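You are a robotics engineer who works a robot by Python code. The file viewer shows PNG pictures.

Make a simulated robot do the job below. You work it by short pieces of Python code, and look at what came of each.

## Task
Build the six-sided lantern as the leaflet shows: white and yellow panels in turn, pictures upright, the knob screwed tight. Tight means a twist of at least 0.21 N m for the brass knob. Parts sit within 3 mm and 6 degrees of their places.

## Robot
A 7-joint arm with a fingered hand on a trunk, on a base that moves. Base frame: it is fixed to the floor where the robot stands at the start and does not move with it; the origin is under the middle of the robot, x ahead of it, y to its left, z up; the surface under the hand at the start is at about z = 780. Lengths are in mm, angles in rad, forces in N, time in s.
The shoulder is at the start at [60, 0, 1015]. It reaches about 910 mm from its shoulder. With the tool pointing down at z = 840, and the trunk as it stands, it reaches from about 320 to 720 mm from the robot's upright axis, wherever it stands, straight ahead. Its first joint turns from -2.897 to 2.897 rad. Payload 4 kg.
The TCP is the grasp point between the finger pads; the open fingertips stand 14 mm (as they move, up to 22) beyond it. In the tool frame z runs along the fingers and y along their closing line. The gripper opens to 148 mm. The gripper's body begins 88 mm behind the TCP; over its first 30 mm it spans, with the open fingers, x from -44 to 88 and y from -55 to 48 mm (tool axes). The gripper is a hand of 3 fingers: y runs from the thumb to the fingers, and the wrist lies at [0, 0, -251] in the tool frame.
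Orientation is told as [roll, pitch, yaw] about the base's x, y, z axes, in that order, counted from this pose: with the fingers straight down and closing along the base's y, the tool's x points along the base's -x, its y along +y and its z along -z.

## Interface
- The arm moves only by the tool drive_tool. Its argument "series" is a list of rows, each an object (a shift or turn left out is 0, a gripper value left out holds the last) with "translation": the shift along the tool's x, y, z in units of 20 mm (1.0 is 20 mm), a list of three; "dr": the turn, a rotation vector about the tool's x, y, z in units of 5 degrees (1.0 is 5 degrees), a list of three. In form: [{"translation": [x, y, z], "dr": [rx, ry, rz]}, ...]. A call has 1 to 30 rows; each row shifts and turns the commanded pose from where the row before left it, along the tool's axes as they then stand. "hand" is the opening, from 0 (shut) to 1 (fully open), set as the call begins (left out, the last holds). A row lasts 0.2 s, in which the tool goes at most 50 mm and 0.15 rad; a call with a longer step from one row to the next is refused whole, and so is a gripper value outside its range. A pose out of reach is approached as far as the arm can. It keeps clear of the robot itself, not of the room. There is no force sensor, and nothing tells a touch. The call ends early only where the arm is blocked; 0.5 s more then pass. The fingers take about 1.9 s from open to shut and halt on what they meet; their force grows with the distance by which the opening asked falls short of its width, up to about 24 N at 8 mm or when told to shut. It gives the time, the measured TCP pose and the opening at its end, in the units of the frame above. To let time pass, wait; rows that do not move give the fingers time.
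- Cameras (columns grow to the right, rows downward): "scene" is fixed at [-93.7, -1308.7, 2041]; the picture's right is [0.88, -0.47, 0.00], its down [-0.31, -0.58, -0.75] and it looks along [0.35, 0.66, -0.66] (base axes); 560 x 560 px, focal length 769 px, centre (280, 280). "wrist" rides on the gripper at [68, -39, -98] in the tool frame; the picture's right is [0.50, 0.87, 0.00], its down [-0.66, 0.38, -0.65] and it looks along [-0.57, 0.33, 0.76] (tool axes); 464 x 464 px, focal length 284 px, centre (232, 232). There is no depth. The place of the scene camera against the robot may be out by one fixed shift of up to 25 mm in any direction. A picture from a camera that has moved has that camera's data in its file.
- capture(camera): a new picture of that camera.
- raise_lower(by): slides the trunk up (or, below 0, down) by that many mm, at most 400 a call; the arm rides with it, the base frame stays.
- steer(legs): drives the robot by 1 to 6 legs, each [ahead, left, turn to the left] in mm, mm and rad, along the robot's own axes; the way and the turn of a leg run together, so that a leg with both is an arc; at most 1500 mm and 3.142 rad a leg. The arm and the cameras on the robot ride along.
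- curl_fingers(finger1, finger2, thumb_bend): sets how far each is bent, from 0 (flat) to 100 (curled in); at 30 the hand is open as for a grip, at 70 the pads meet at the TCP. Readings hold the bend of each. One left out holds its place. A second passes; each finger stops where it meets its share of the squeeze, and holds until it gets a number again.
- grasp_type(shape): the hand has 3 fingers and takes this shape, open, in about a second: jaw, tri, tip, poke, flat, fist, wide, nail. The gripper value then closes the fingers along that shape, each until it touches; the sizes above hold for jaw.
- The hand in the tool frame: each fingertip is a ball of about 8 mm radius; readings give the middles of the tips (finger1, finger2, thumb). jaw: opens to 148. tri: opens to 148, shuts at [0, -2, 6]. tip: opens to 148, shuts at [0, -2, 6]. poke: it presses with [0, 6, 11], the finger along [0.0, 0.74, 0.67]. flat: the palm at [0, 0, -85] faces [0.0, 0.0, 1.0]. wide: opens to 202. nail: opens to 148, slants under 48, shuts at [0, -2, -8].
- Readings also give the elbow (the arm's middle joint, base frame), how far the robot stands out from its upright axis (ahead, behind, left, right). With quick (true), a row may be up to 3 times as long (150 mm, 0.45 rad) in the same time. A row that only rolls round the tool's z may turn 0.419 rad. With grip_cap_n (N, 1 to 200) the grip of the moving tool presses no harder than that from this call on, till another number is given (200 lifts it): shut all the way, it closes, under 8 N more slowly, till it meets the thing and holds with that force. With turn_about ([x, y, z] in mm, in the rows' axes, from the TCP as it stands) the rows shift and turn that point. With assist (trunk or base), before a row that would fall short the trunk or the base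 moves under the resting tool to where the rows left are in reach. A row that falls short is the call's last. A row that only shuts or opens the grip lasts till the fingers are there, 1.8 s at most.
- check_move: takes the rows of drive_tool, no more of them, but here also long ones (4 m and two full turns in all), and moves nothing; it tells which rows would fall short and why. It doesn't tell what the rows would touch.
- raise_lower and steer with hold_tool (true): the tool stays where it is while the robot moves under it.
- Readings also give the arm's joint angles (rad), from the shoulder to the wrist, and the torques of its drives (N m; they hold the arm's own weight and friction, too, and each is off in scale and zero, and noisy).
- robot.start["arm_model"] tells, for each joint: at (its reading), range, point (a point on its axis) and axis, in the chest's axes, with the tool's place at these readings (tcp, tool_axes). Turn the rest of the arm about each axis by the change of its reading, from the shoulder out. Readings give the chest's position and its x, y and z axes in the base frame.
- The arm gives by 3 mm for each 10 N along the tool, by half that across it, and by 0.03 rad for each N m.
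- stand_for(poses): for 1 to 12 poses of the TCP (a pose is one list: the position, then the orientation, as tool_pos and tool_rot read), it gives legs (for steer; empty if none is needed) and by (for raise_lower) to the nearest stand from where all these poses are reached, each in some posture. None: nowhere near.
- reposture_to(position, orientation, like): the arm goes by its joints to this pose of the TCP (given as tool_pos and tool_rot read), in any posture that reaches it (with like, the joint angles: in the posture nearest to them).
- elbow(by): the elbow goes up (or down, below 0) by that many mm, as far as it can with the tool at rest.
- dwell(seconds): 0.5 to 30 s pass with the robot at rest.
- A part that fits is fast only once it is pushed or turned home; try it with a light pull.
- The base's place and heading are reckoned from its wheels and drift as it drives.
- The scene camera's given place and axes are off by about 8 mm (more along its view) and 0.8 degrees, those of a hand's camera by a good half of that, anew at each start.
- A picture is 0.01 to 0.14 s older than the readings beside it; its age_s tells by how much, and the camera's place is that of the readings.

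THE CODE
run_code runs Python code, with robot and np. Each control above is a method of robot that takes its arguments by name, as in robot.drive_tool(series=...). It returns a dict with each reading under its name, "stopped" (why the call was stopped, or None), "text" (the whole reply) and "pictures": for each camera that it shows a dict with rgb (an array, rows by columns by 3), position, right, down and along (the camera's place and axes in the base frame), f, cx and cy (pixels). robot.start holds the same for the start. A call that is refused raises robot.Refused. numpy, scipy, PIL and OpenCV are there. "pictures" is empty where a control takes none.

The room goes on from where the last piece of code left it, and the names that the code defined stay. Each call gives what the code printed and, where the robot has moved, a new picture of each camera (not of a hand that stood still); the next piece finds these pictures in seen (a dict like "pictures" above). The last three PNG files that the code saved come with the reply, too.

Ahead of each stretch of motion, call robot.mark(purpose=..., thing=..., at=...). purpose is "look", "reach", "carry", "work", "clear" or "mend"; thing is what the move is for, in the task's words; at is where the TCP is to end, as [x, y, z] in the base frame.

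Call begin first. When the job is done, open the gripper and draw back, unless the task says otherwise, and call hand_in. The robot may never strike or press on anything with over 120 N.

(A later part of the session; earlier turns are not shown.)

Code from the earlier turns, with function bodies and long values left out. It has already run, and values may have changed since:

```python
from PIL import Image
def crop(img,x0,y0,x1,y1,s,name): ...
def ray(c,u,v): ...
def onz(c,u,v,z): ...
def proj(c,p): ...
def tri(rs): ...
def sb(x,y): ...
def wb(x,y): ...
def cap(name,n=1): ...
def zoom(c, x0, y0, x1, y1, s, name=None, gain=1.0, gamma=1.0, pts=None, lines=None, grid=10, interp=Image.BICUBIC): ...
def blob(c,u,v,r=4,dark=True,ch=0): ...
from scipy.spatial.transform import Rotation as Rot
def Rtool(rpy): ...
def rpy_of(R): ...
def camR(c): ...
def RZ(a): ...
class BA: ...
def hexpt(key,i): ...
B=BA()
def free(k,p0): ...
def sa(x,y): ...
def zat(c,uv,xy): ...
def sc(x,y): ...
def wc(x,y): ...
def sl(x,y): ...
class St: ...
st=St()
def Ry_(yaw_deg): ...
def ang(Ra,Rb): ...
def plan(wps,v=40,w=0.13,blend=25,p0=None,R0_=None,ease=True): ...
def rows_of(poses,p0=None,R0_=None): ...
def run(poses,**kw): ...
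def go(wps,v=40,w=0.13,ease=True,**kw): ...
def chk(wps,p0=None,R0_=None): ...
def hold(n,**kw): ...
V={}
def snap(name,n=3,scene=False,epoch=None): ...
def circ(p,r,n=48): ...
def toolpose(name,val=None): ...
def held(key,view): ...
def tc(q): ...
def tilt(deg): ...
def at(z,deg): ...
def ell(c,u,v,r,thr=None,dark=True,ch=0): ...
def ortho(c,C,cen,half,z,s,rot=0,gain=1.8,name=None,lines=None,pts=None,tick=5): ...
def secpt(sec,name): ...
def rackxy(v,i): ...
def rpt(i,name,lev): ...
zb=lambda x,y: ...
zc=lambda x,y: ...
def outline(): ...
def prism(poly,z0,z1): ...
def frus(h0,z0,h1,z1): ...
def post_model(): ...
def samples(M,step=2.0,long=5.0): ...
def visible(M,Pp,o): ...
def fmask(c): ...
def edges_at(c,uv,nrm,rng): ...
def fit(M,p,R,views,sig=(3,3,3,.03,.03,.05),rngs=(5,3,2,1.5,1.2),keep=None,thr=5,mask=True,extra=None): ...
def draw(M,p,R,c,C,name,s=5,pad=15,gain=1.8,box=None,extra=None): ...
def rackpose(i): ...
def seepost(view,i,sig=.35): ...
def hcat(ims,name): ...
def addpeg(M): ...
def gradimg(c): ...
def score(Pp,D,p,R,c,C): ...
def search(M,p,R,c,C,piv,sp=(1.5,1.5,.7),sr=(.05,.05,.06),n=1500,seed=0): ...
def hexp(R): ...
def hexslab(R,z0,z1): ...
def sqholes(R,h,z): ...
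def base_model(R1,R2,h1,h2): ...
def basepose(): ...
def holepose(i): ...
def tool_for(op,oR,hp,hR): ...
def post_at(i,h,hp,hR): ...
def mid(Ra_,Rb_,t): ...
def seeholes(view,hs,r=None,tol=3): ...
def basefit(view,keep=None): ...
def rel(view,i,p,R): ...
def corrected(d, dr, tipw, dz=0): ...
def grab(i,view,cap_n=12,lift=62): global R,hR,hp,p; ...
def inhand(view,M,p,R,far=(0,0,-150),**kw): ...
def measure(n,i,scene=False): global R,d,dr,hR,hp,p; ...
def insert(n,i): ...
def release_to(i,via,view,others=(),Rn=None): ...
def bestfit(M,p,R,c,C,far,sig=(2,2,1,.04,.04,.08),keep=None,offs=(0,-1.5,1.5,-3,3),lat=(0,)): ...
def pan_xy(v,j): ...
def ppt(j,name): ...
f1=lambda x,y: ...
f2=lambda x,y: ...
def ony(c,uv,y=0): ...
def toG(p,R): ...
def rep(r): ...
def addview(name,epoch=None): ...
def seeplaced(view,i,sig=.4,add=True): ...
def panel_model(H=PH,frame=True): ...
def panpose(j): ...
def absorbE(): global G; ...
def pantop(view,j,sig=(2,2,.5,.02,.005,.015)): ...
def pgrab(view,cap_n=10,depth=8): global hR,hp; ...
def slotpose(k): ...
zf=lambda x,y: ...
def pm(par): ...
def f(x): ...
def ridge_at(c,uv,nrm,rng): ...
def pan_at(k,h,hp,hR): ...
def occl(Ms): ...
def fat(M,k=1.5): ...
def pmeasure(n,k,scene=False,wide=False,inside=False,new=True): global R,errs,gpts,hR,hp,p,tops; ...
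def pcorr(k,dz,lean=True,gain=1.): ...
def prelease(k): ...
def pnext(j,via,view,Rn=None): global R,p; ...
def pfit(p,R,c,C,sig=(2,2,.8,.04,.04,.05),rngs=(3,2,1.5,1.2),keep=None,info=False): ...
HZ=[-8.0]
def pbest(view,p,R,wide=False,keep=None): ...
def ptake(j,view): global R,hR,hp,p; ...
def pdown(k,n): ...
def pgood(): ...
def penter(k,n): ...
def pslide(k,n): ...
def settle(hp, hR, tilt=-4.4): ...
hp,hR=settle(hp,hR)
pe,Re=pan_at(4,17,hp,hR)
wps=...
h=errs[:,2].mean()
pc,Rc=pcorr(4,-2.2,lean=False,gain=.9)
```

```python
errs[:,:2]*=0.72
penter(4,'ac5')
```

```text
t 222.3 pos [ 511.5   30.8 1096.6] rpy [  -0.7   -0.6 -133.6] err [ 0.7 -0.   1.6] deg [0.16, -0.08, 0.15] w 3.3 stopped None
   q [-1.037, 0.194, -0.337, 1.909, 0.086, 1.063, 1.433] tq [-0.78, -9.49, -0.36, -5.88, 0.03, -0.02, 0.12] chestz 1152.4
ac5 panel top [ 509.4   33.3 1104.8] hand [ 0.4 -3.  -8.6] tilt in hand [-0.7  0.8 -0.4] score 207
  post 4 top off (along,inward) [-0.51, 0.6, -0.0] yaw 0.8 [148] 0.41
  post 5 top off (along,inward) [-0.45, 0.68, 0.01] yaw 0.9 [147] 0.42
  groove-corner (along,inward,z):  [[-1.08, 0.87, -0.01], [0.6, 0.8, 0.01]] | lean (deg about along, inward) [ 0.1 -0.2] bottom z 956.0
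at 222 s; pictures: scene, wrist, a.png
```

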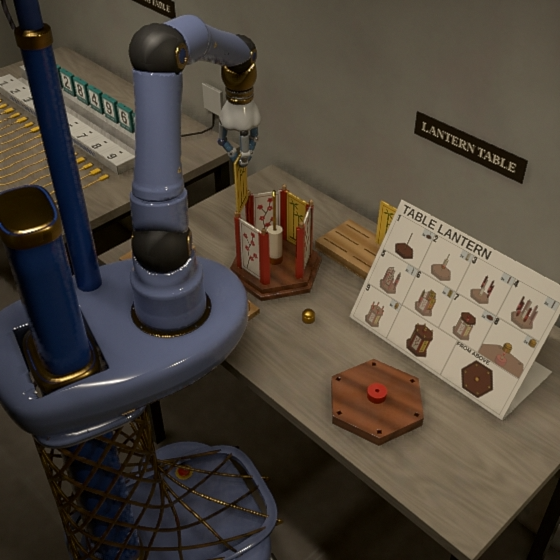

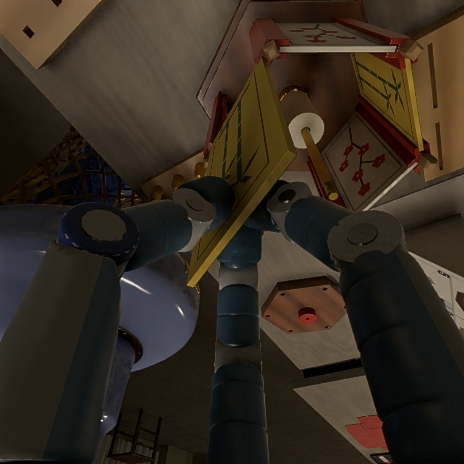

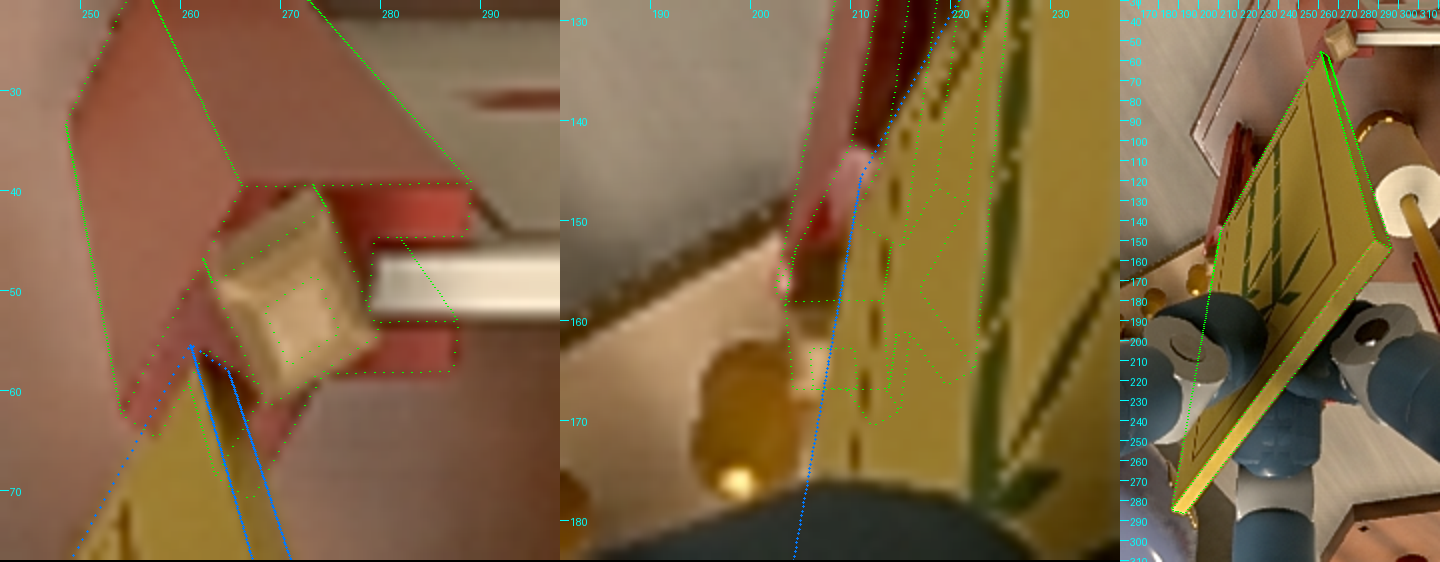

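```python
pslide(4,'ac6')
```

```text
t 224.9 pos [512.2  33.1 954.2] rpy [  -0.7   -0.6 -133.6] err [0.8 2.5 1.7] deg [0.16, -0.08, 0.15] w 3.3 stopped None
   q [-0.965, 0.449, -0.267, 2.066, 0.208, 0.661, 1.326] tq [-0.09, -11.83, -0.77, -4.09, -0.01, 0.18, 0.06] chestz 1152.4
at 225 s; pictures: scene, wrist, a.png
```

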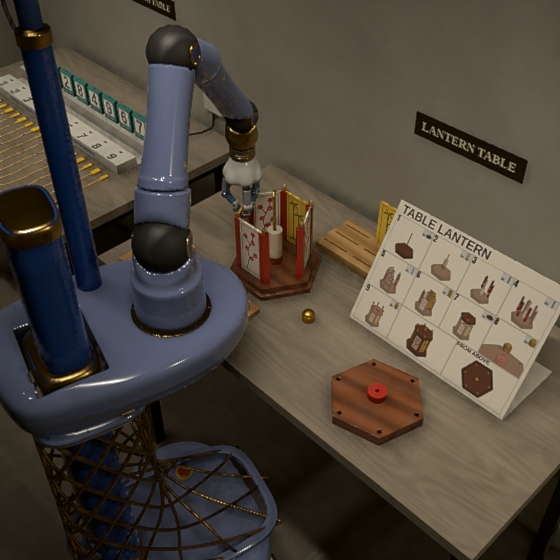

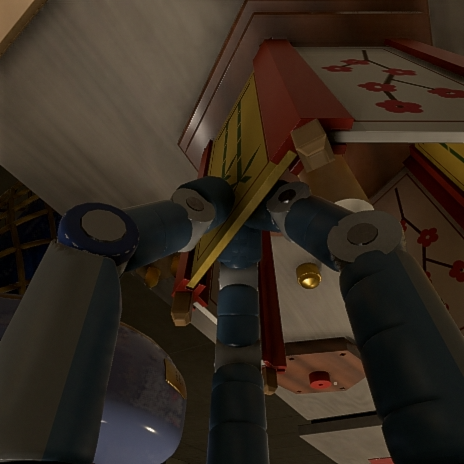

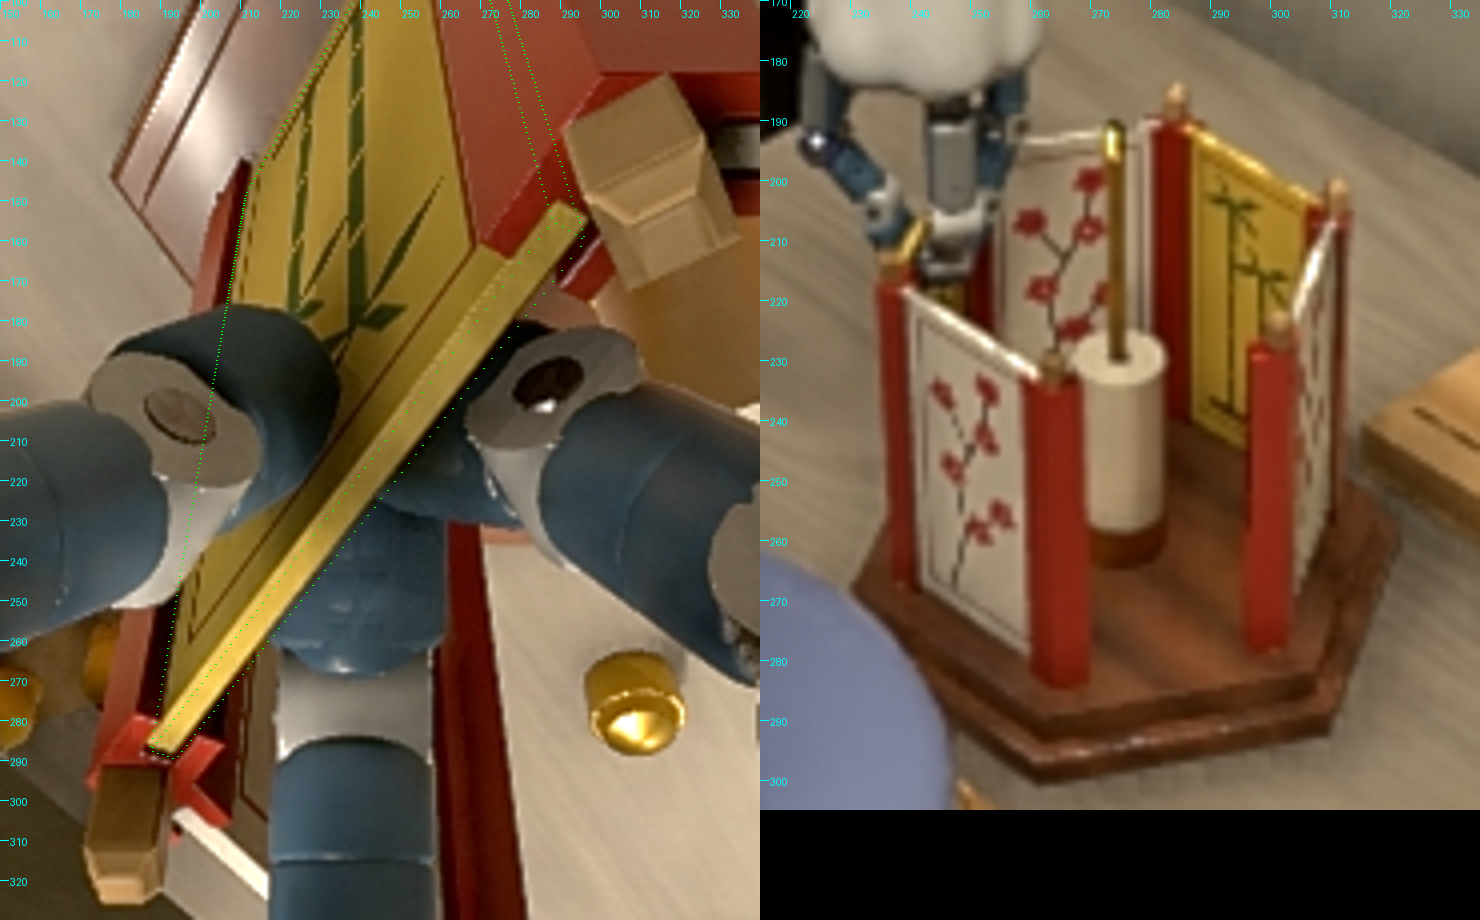

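```python
prelease(4)
pnext(5,[([545,30,1062],Ry_(-118)),([680,-35,1058],Ry_(-85))],'ad1')
goal=slotpose(0)[0]+[0,0,141]
ptake(5,'ad1')
```

```text
t 225.9 pos [511.1  31.5 955.8] rpy [  -0.7   -0.6 -133.6] err [-0.3  0.9  0.8] deg [0.16, -0.08, 0.15] w 19.8 stopped None
   q [-0.965, 0.443, -0.269, 2.07, 0.206, 0.665, 1.326] tq [-0.31, -11.93, -0.82, -4.61, 0.01, 0.07, 0.08] chestz 1152.4
t 229.6 pos [ 845.6 -107.2  964.1] rpy [ -0.1   0.1 -73.7] err [-0.7 -2.2 -1.9] deg [0.08, 0.14, -0.01] w 23.6 stopped None
   q [-0.262, 1.103, -0.162, 0.761, 0.154, 1.286, -0.133] tq [-0.18, -20.34, -0.73, -6.29, -0.04, 0.13, 0.11] chestz 1152.2
ad1 panel 5 [ 846.2 -105.8  933.5] [-0.9 -0.1 -0.2] {'n': [84], 'rms': 0.49, 'sd': [0.13, 0.1, 0.34, 0.12, 0.21, 0.14]}
t 230.8 pos [ 849.4 -103.7  925.4] rpy [ -0.1   0.1 -73.7] err [ 0.1  0.6 -0.6] deg [0.08, 0.14, -0.01] w 23.6 stopped None
   q [-0.26, 1.168, -0.155, 0.756, 0.155, 1.227, -0.131] tq [-0.24, -21.01, -0.71, -6.0, 0.0, 0.03, 0.08] chestz 1152.2
t 232.1 pos [ 849.3 -103.8  925.7] rpy [ -0.1   0.1 -73.7] err [-0.   0.5 -0.3] deg [0.09, 0.09, -0.01] w 2.8 stopped None
   q [-0.26, 1.168, -0.155, 0.757, 0.155, 1.227, -0.131] tq [-0.32, -20.26, -0.71, -6.22, -0.01, -0.01, 0.08] chestz 1152.2
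[[7.7, 4.4, 6.1], [-6.1, 4.2, 6.1], [0.0, -11.1, 6.0]]
t 233.7 pos [ 850.5 -106.4  976. ] rpy [ -0.1   0.1 -73.7] err [ 1.2 -2.1  0. ] deg [0.09, 0.09, -0.01] w 2.8 stopped None
   q [-0.255, 1.114, -0.157, 0.703, 0.147, 1.332, -0.126] tq [-0.09, -19.96, -0.66, -6.68, -0.01, 0.18, 0.08] chestz 1152.2
[[5.5, 3.7, 5.5], [-3.9, 4.3, 5.0], [-0.6, -9.8, 5.8]]
ad1L panel top [ 846.  -107.2  985.1] hand [-0.3 -3.8 -9. ] tilt in hand [-0.   0.7  0.1] score 224
ad1L panel top [ 846.3 -107.5  984.5] hand [-0.6 -3.5 -8.5] tilt in hand [-0.6  0.3  0.3] score 182
at 234 s; pictures: scene, wrist, b.png
```

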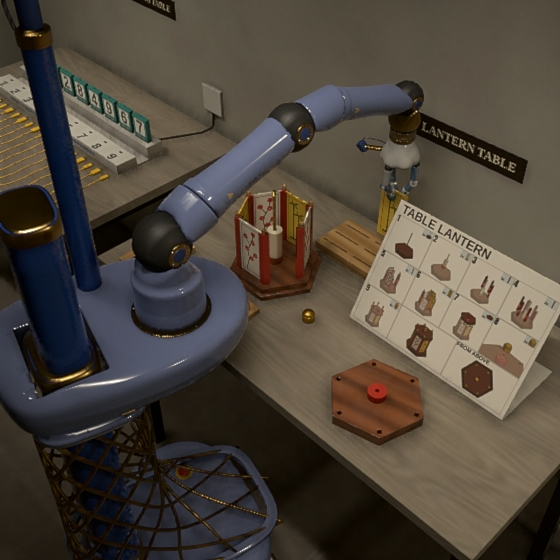

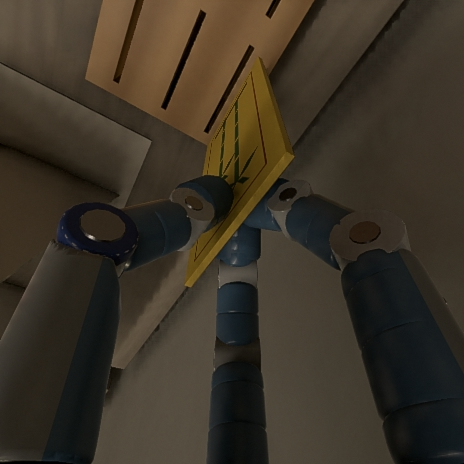

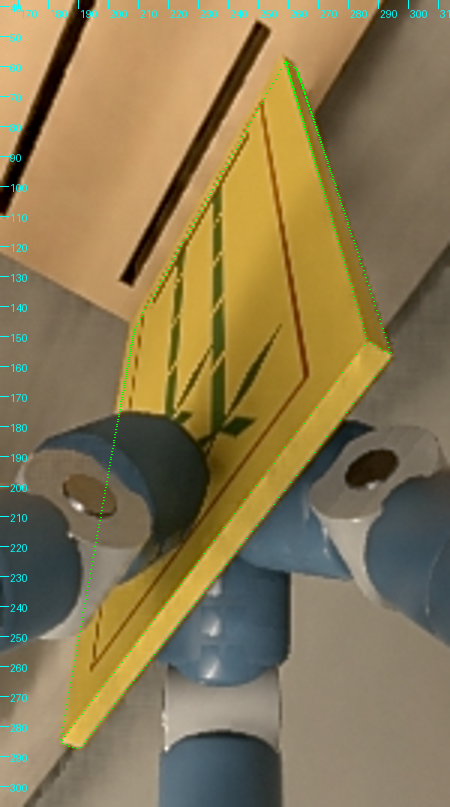

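```python
HZ[0]=-8.9;hp=np.array([-.3,-3.8,-8.9]);hR=Rot.from_rotvec(np.radians([-1.1,.7,0])).as_matrix()@np.diag([-1,1,-1])
pe,Re=pan_at(0,18,hp,hR);print(pe,np.degrees(rpy_of(Re)))
wps=[([815,-108,1070],st.R),([745,-108,1143],mid(st.R,Re,.25)),([620,-118,1145],mid(st.R,Re,.8)),(pe+[0,0,20],Re),(pe,Re,10)]
go(wps,v=42,w=.145)
pmeasure('ad2',0,wide=True)
```

```text
[ 549.3  -92.2 1121. ] [ -1.1  -0.7 -13.2]
t 237.0 pos [ 548.8  -93.4 1122.1] rpy [ -0.9  -0.5 -13.6] err [-0.5 -1.2  1.1] deg [0.29, 0.18, -0.36] w 1.8 stopped None
   q [-0.407, 0.047, 0.019, 2.0, -0.021, 1.096, -0.894] tq [-0.42, -8.02, 0.04, -6.34, 0.0, 0.13, 0.1] chestz 1155.0
ad2 panel top [ 547.9  -97.2 1130.7] hand [-0.7 -4.1 -8.9] tilt in hand [-0.6  2.   1.5] score 214
  post 0 top off (along,inward) [0.53, 0.02, 0.02] yaw -0.3 [147] 0.46
  post 1 top off (along,inward) [0.45, 0.02, -0.0] yaw -0.8 [149] 0.45
  groove-corner (along,inward,z):  [[4.0, 0.89, -19.79], [5.61, 3.47, -17.78]] | lean (deg about along, inward) [ 0.2 -1.5] bottom z 981.9
at 237 s; pictures: scene, wrist, a.png
```

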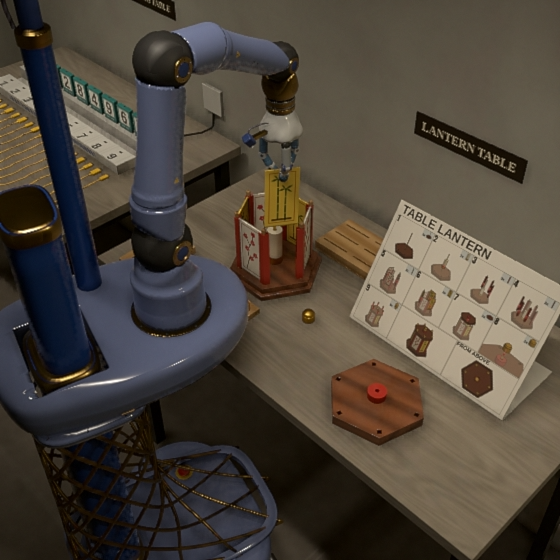

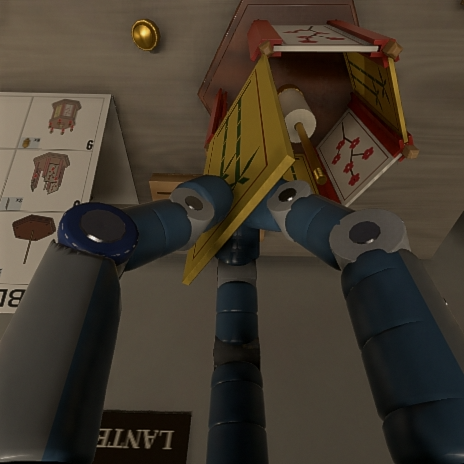

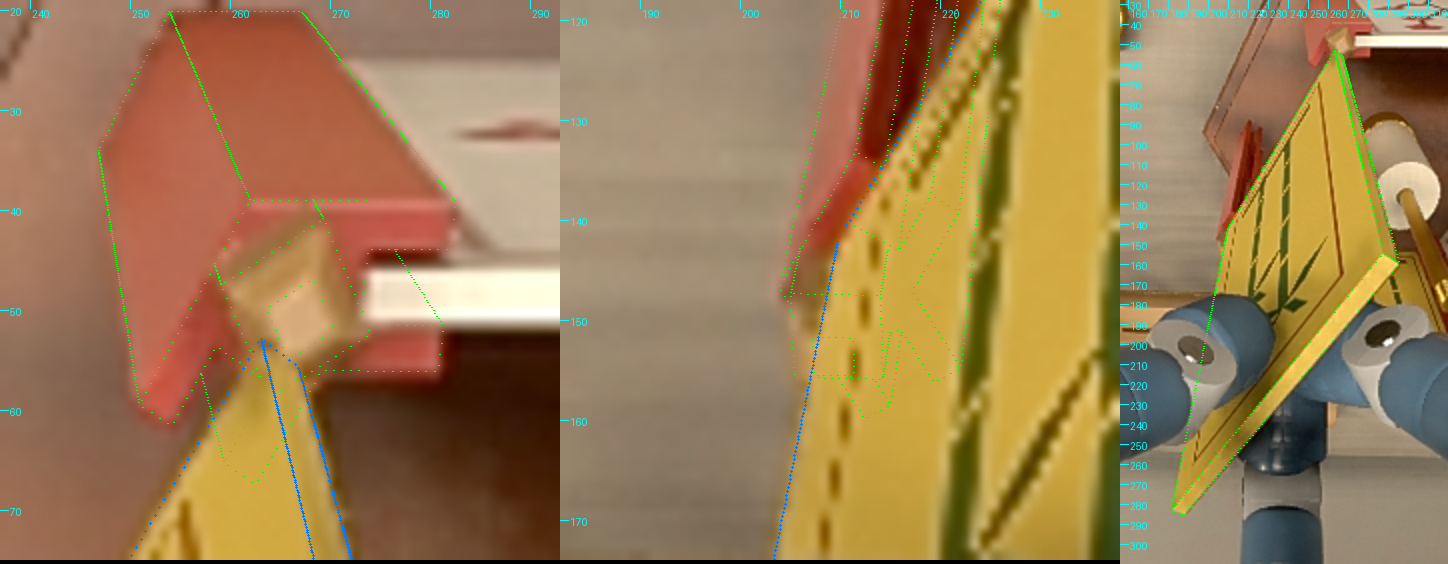

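```python
pc,Rc=pcorr(0,0,lean=True,gain=.95);h=errs[:,2].mean()
go([(pc+[0,0,-1],Rc,2.5),(pc+[0,0,h+2.7],Rc,5)])
pmeasure('ad3',0)
```

```text
t 238.7 pos [ 549.7  -91.  1104.6] rpy [ -1.   -2.1 -11.5] err [-0.8 -0.2 -0.3] deg [-0.04, 0.1, -0.13] w 2.2 stopped None
   q [-0.412, 0.058, 0.028, 2.044, -0.042, 1.021, -0.904] tq [-0.37, -8.41, -0.06, -6.21, -0.08, 0.07, 0.08] chestz 1155.0
ad3 panel top [ 549.2  -94.9 1113.1] hand [-0.9 -4.1 -8.9] tilt in hand [-0.7  2.2  2. ] score 228
  post 0 top off (along,inward) [-0.59, -0.16, -0.05] yaw -0.5 [145] 0.44
  post 1 top off (along,inward) [-0.91, 0.01, -0.06] yaw -0.7 [161] 0.43
  groove-corner (along,inward,z):  [[-1.27, -0.66, -1.38], [0.03, 0.05, -1.16]] | lean (deg about along, inward) [ 0.3 -0.2] bottom z 964.3
at 239 s; pictures: scene, wrist, a.png
```

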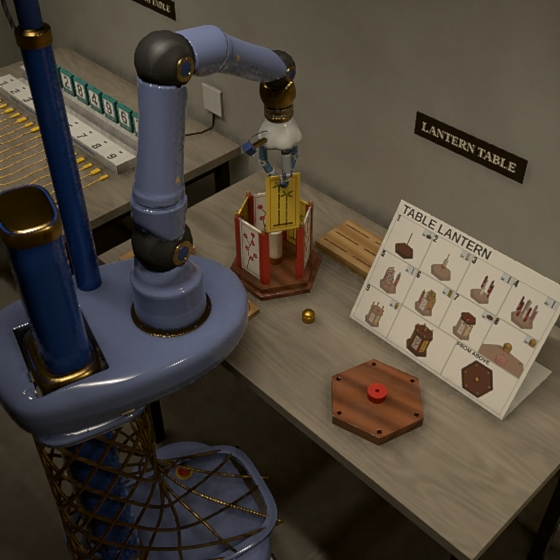

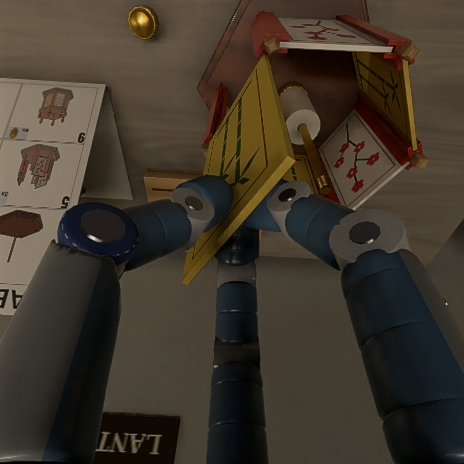

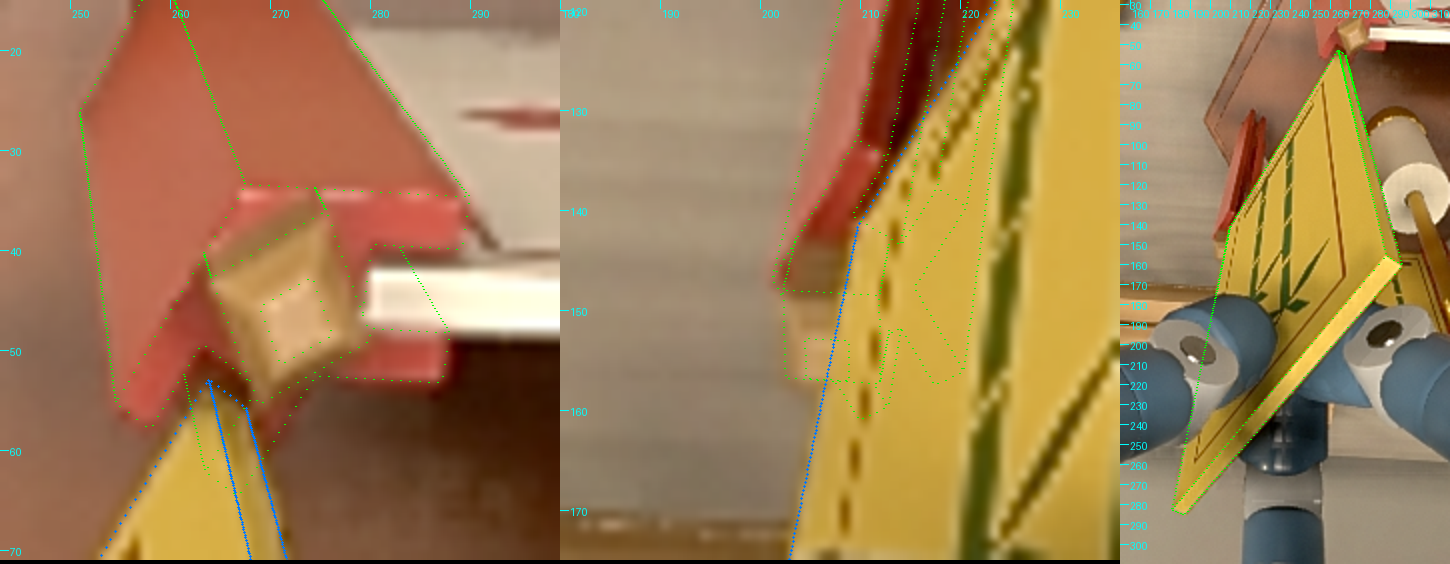

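```python
errs[:,:2]*=0.85
penter(0,'ad4')
```

```text
t 240.3 pos [ 549.8  -91.9 1094.5] rpy [ -0.8  -2.2 -11.1] err [-0.1 -1.  -0.4] deg [0.1, -0.04, -0.09] w 2.2 stopped None
   q [-0.412, 0.068, 0.028, 2.063, -0.042, 0.991, -0.911] tq [-0.58, -7.9, 0.05, -6.28, -0.1, 0.06, 0.11] chestz 1155.0
ad4 panel top [ 548.8  -95.1 1103.5] hand [-0.9 -4.1 -8.9] tilt in hand [-0.7  2.2  2. ] score 211
  post 0 top off (along,inward) [-0.27, 0.32, 0.0] yaw 1.1 [127] 0.47
  post 1 top off (along,inward) [-0.47, 0.73, -0.02] yaw -0.4 [161] 0.43
  groove-corner (along,inward,z):  [[-0.65, 0.17, 0.02], [0.77, 0.23, -0.02]] | lean (deg about along, inward) [ 0.1 -0.2] bottom z 954.7
at 240 s; pictures: scene, wrist, a.png
```

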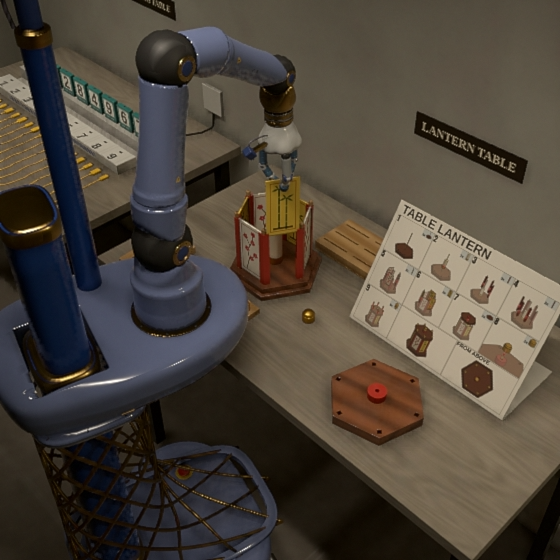

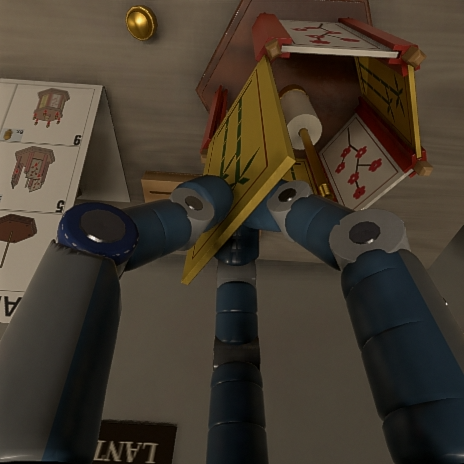

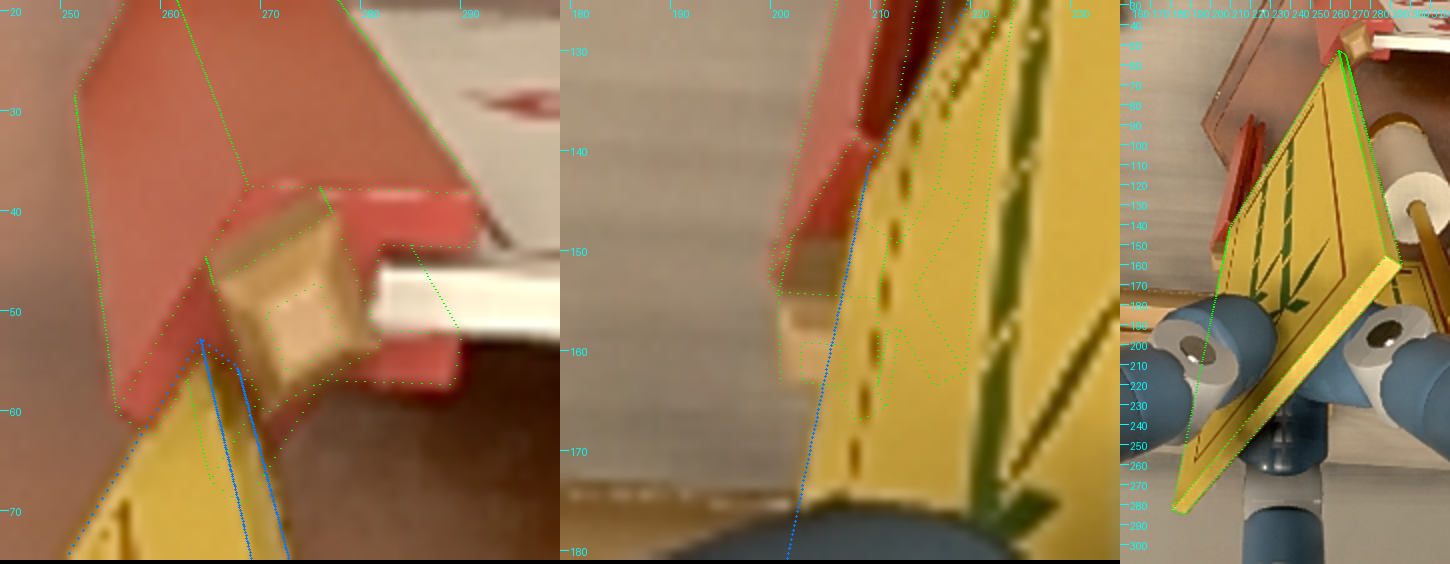

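```python
pslide(0,'ad5')
zoom(V['a2'],105,255,275,380,7,'b.png',1.7)
print(B.val['lid'],B.val['lboss'],B.val['rodz'],B.val['tz'])
```

```text
t 243.2 pos [550.4 -90.7 954.6] rpy [ -0.8  -2.2 -11.1] err [0.4 0.1 0.7] deg [0.1, -0.04, -0.09] w 2.5 stopped None
   q [-0.414, 0.346, 0.03, 2.229, -0.084, 0.548, -0.86] tq [-0.37, -10.41, -0.1, -3.95, -0.07, 0.08, 0.09] chestz 1155.0
[ 554.5 -498.5  805.7   90.     0. ] [ 554.6 -498.3  824. ] [1021.6] [781.3]
at 243 s; pictures: scene, wrist, a.png, b.png
```

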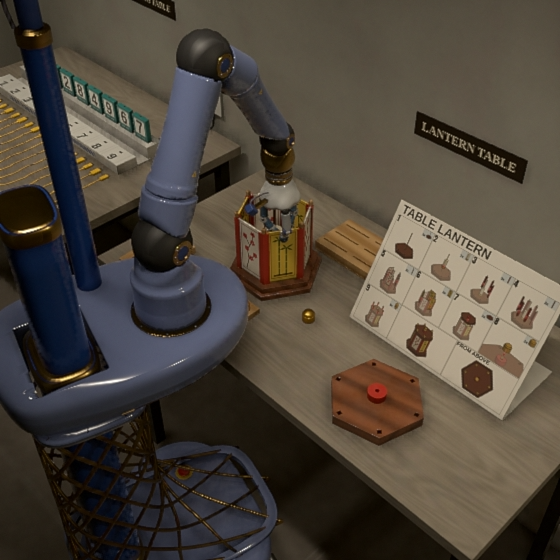

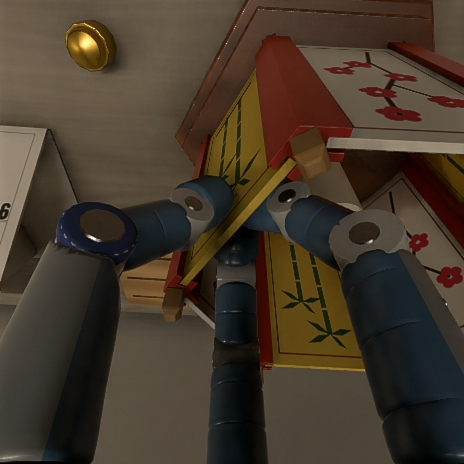

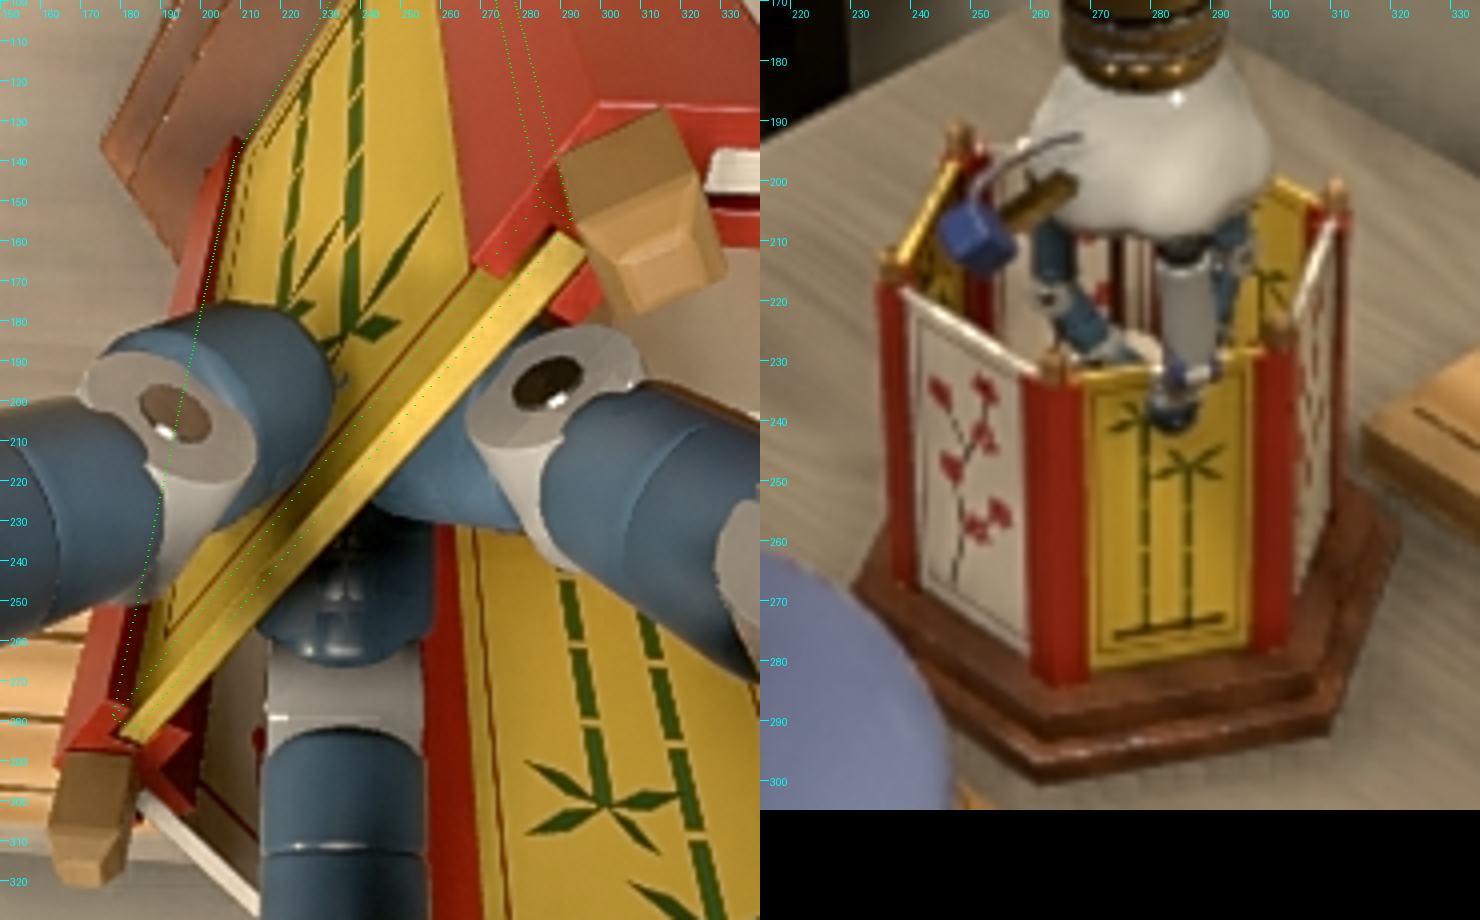

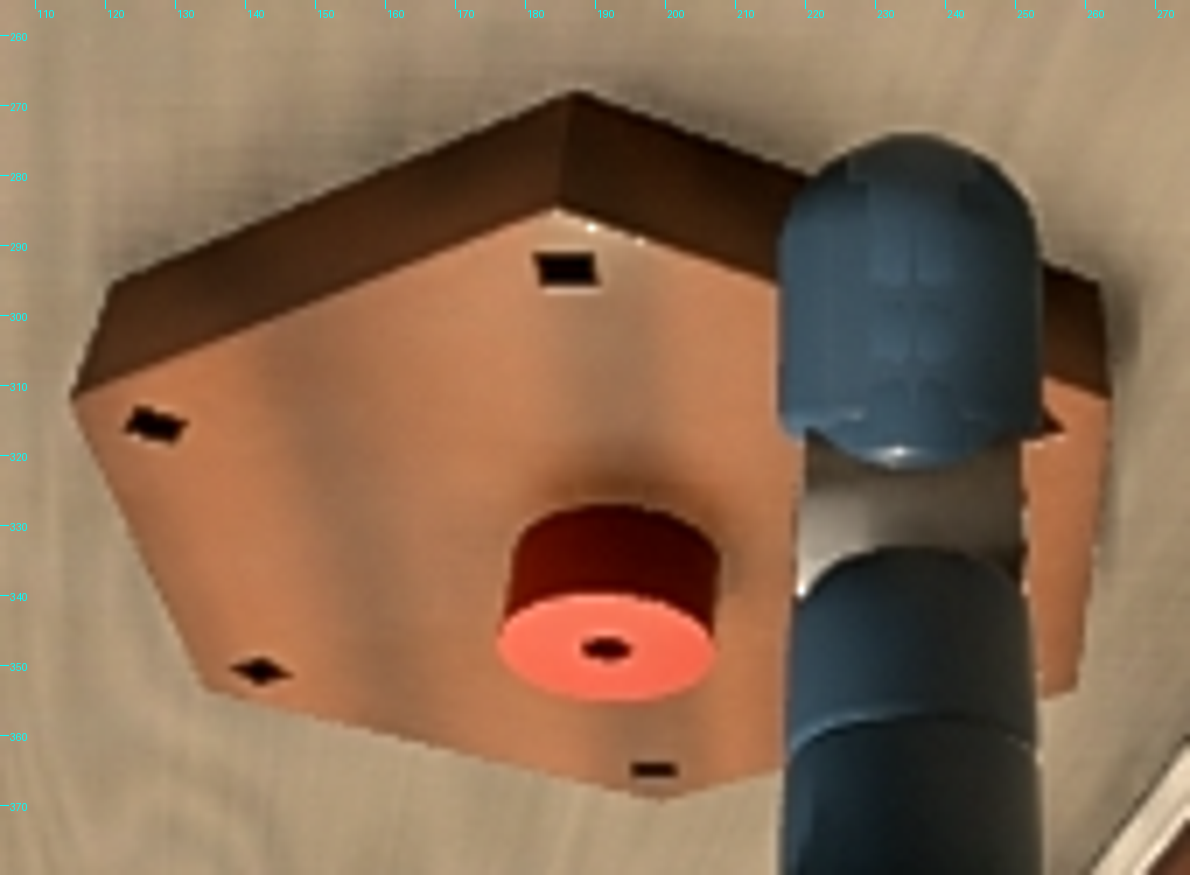

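```python
prelease(0)
Rl=Ry_(-13);L0=B.val['lid']
robot.mark(purpose='reach',thing='lid',at=[554.5,-498.5,821.5])
go([(st.p-st.R[:,2]*50,st.R,25),([552,-180,1008],Rl)],v=40)
c=snap('ae0',scene=True);addview('ae0')
go([([555,-440,950],Rl),([554.5,-498.5,895],Rl),([554.5,-498.5,865],Rl,20)],v=45,hand=0.45)
c=snap('ae1');addview('ae1');C=B.cam('ae1')
zoom(c,0,0,464,464,2,'a.png',1.7,pts=[proj(C,B.pt('l%d'%i)) for i in range(6)],lines=[proj(C,circ(B.val['lboss'],20)),proj(C,circ(B.val['lboss'],4.5)),proj(C,circ(B.val['lid'][:3],20))],grid=50)
zoom(V['sae0'],215,170,335,305,8,'b.png',1.4,pts=[proj(B.cam('S0'),B.pt('h%d'%i)+[0,0,164]) for i in range(6)])
zoom(V['ae0'],0,0,464,464,2,'c.png',1.7,grid=50)
```

```text
t 244.3 pos [548.6 -91.8 957.3] rpy [ -0.8  -2.2 -11.1] err [-1.4 -1.   0.9] deg [0.1, -0.04, -0.09] w 22.1 stopped None
   q [-0.414, 0.34, 0.03, 2.229, -0.084, 0.555, -0.86] tq [-0.32, -10.35, 0.02, -4.28, -0.06, 0.09, 0.09] chestz 1155.0
t 246.1 pos [ 551.2 -181.5 1007.7] rpy [ -0.1   0.2 -13.1] err [-0.8 -1.5 -0.3] deg [-0.07, 0.19, -0.06] w 24.0 stopped None
   q [-0.19, 0.175, -0.028, 2.253, 0.007, 0.717, -1.178] tq [-0.7, -8.17, -0.08, -5.14, -0.11, 0.14, 0.11] chestz 1155.0
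t 248.6 pos [ 552.6 -498.4  863.8] rpy [  0.2  -0.1 -13.2] err [-1.9  0.1 -1.2] deg [0.21, -0.11, -0.18] w 66.6 stopped None
   q [0.555, 0.703, -0.147, 1.981, 0.213, 0.475, -2.194] tq [-0.35, -14.81, -0.62, -3.46, 0.01, -0.01, 0.07] chestz 1153.2
at 249 s; pictures: scene, wrist, a.png, b.png, c.png
```

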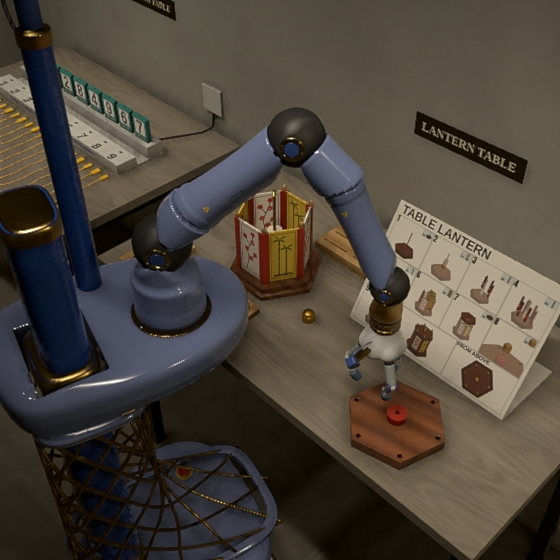

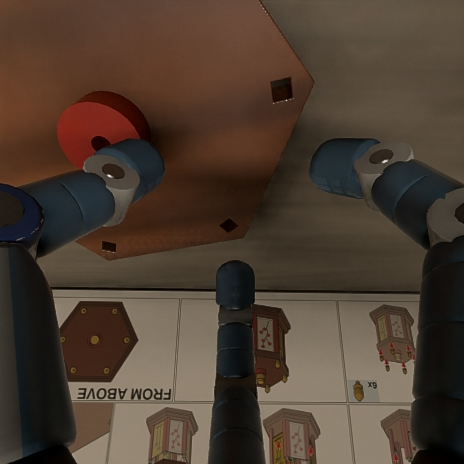

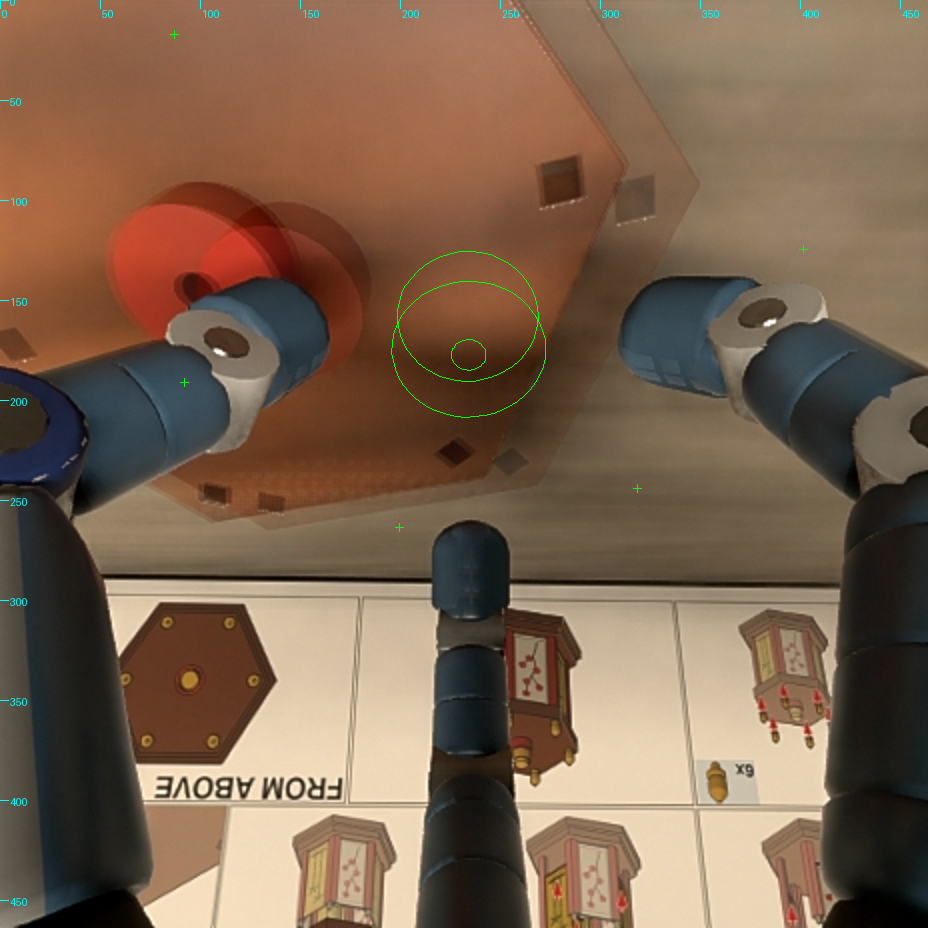

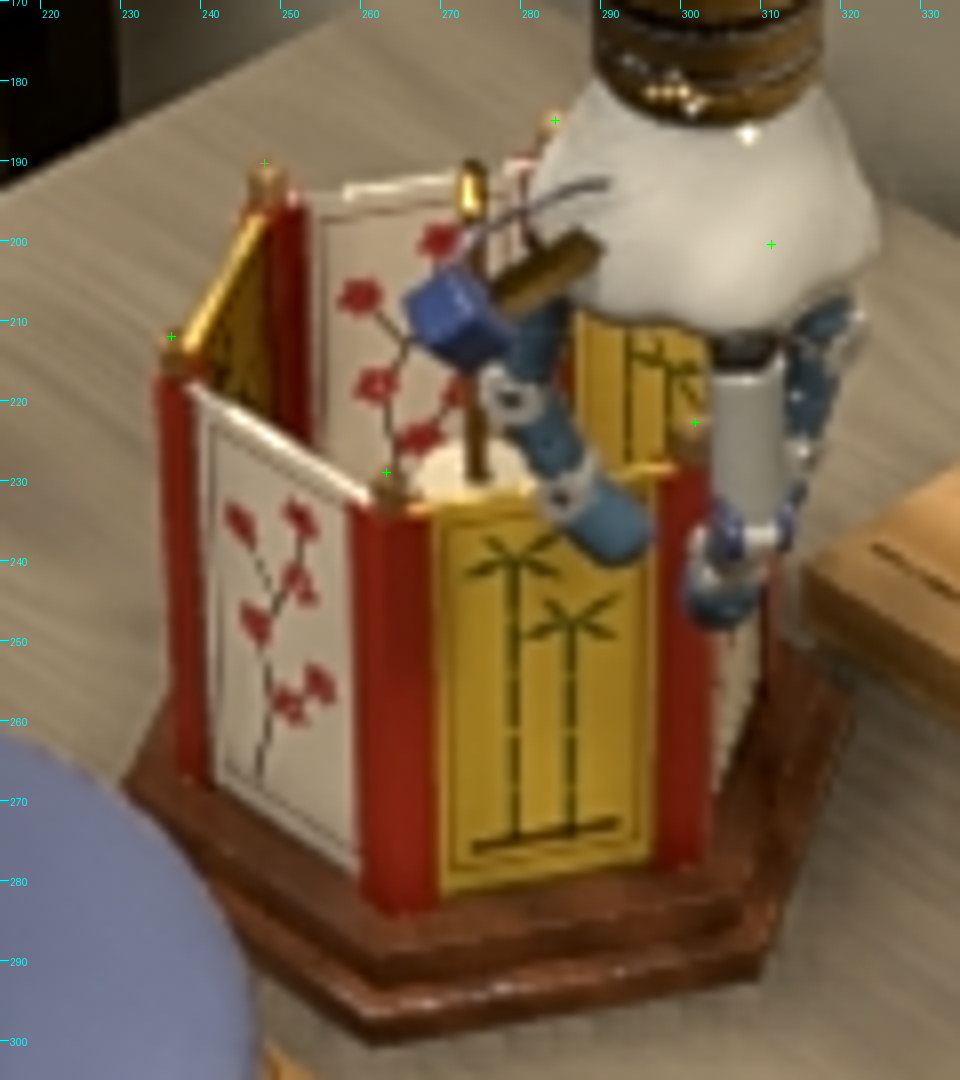

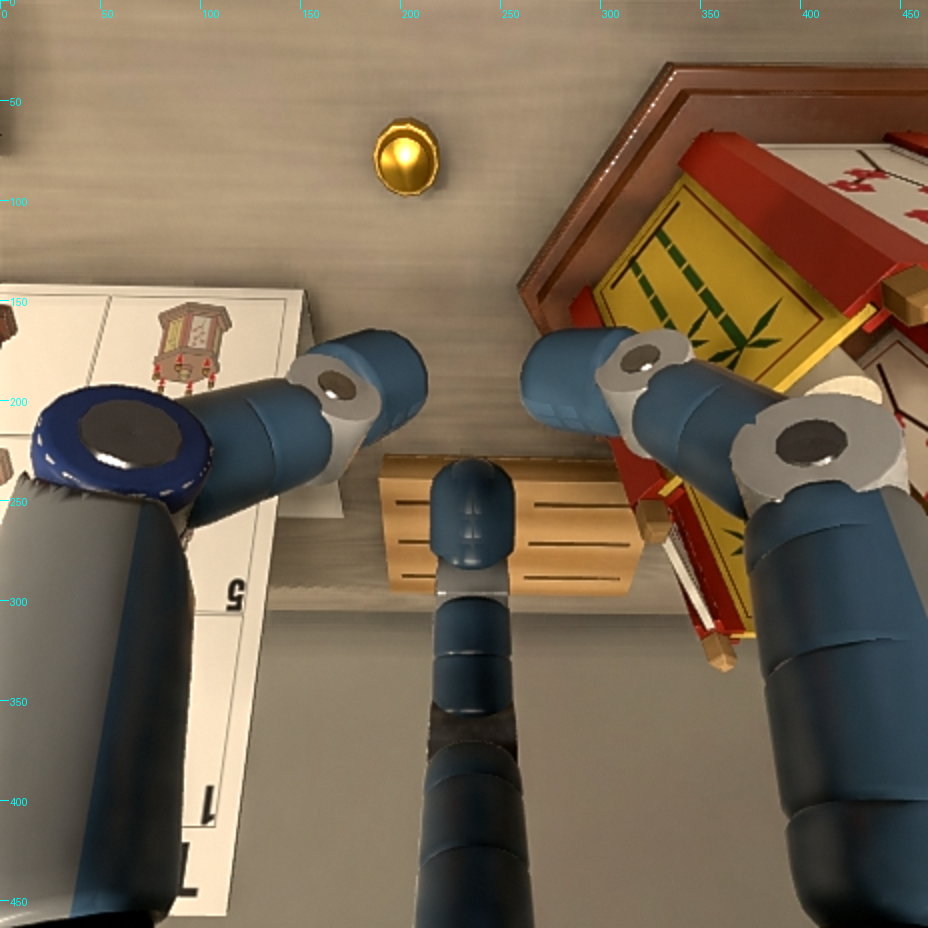

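```python
f0=seen['wrist']['rgb'].astype(float)
c=snap('ae2',scene=True);addview('ae2');C=B.cam('ae2');print(np.abs(c['rgbf']-f0).mean())
s=V['sae2'];Sc=B.cam('S0')
hs=[blob(s,*q,3) for q in[(388.5,387.5),(431.5,400.5),(440,434),(401,456),(357.5,438),(356,401)]]
print(hs,[onz(Sc,*q,805.7) for q in hs])
hw=[ell(c,281,90,17),ell(c,228.5,225.5,12),ell(c,108,247,11)];print([onz(C,*q,805.7) for q in hw])
zoom(s,330,350,470,480,7,'a.png',1.4,pts=hs)
zoom(c,0,0,464,464,2,'b.png',1.7,pts=hw,grid=50)
dd=np.abs(s['rgbf']-V['sae0']['rgbf']).mean(2);Image.fromarray(np.clip(dd*6,0,255).astype(np.uint8)).resize((1120,1120)).save('c.png')
```

```text
2.233771696228035
[(np.float64(388.14), np.float64(390.3)), (np.float64(432.87), np.float64(402.1)), (np.float64(437.87), np.float64(438.22)), (np.float64(399.64), np.float64(456.05)), (np.float64(358.25), np.float64(435.75)), (np.float64(356.6), np.float64(399.85))] [array([ 585. , -495.6,  805.7]), array([ 648.3, -564.5,  805.7]), array([ 603.1, -643. ,  805.7]), array([ 513.2, -642.9,  805.7]), array([ 468.5, -565.3,  805.7]), array([ 513.6, -486.7,  805.7])]
[array([ 511.9, -487.4,  805.7]), array([ 601.3, -487.5,  805.7]), array([ 645.9, -565.1,  805.7])]
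at 249 s; pictures: a.png, b.png, c.png
```

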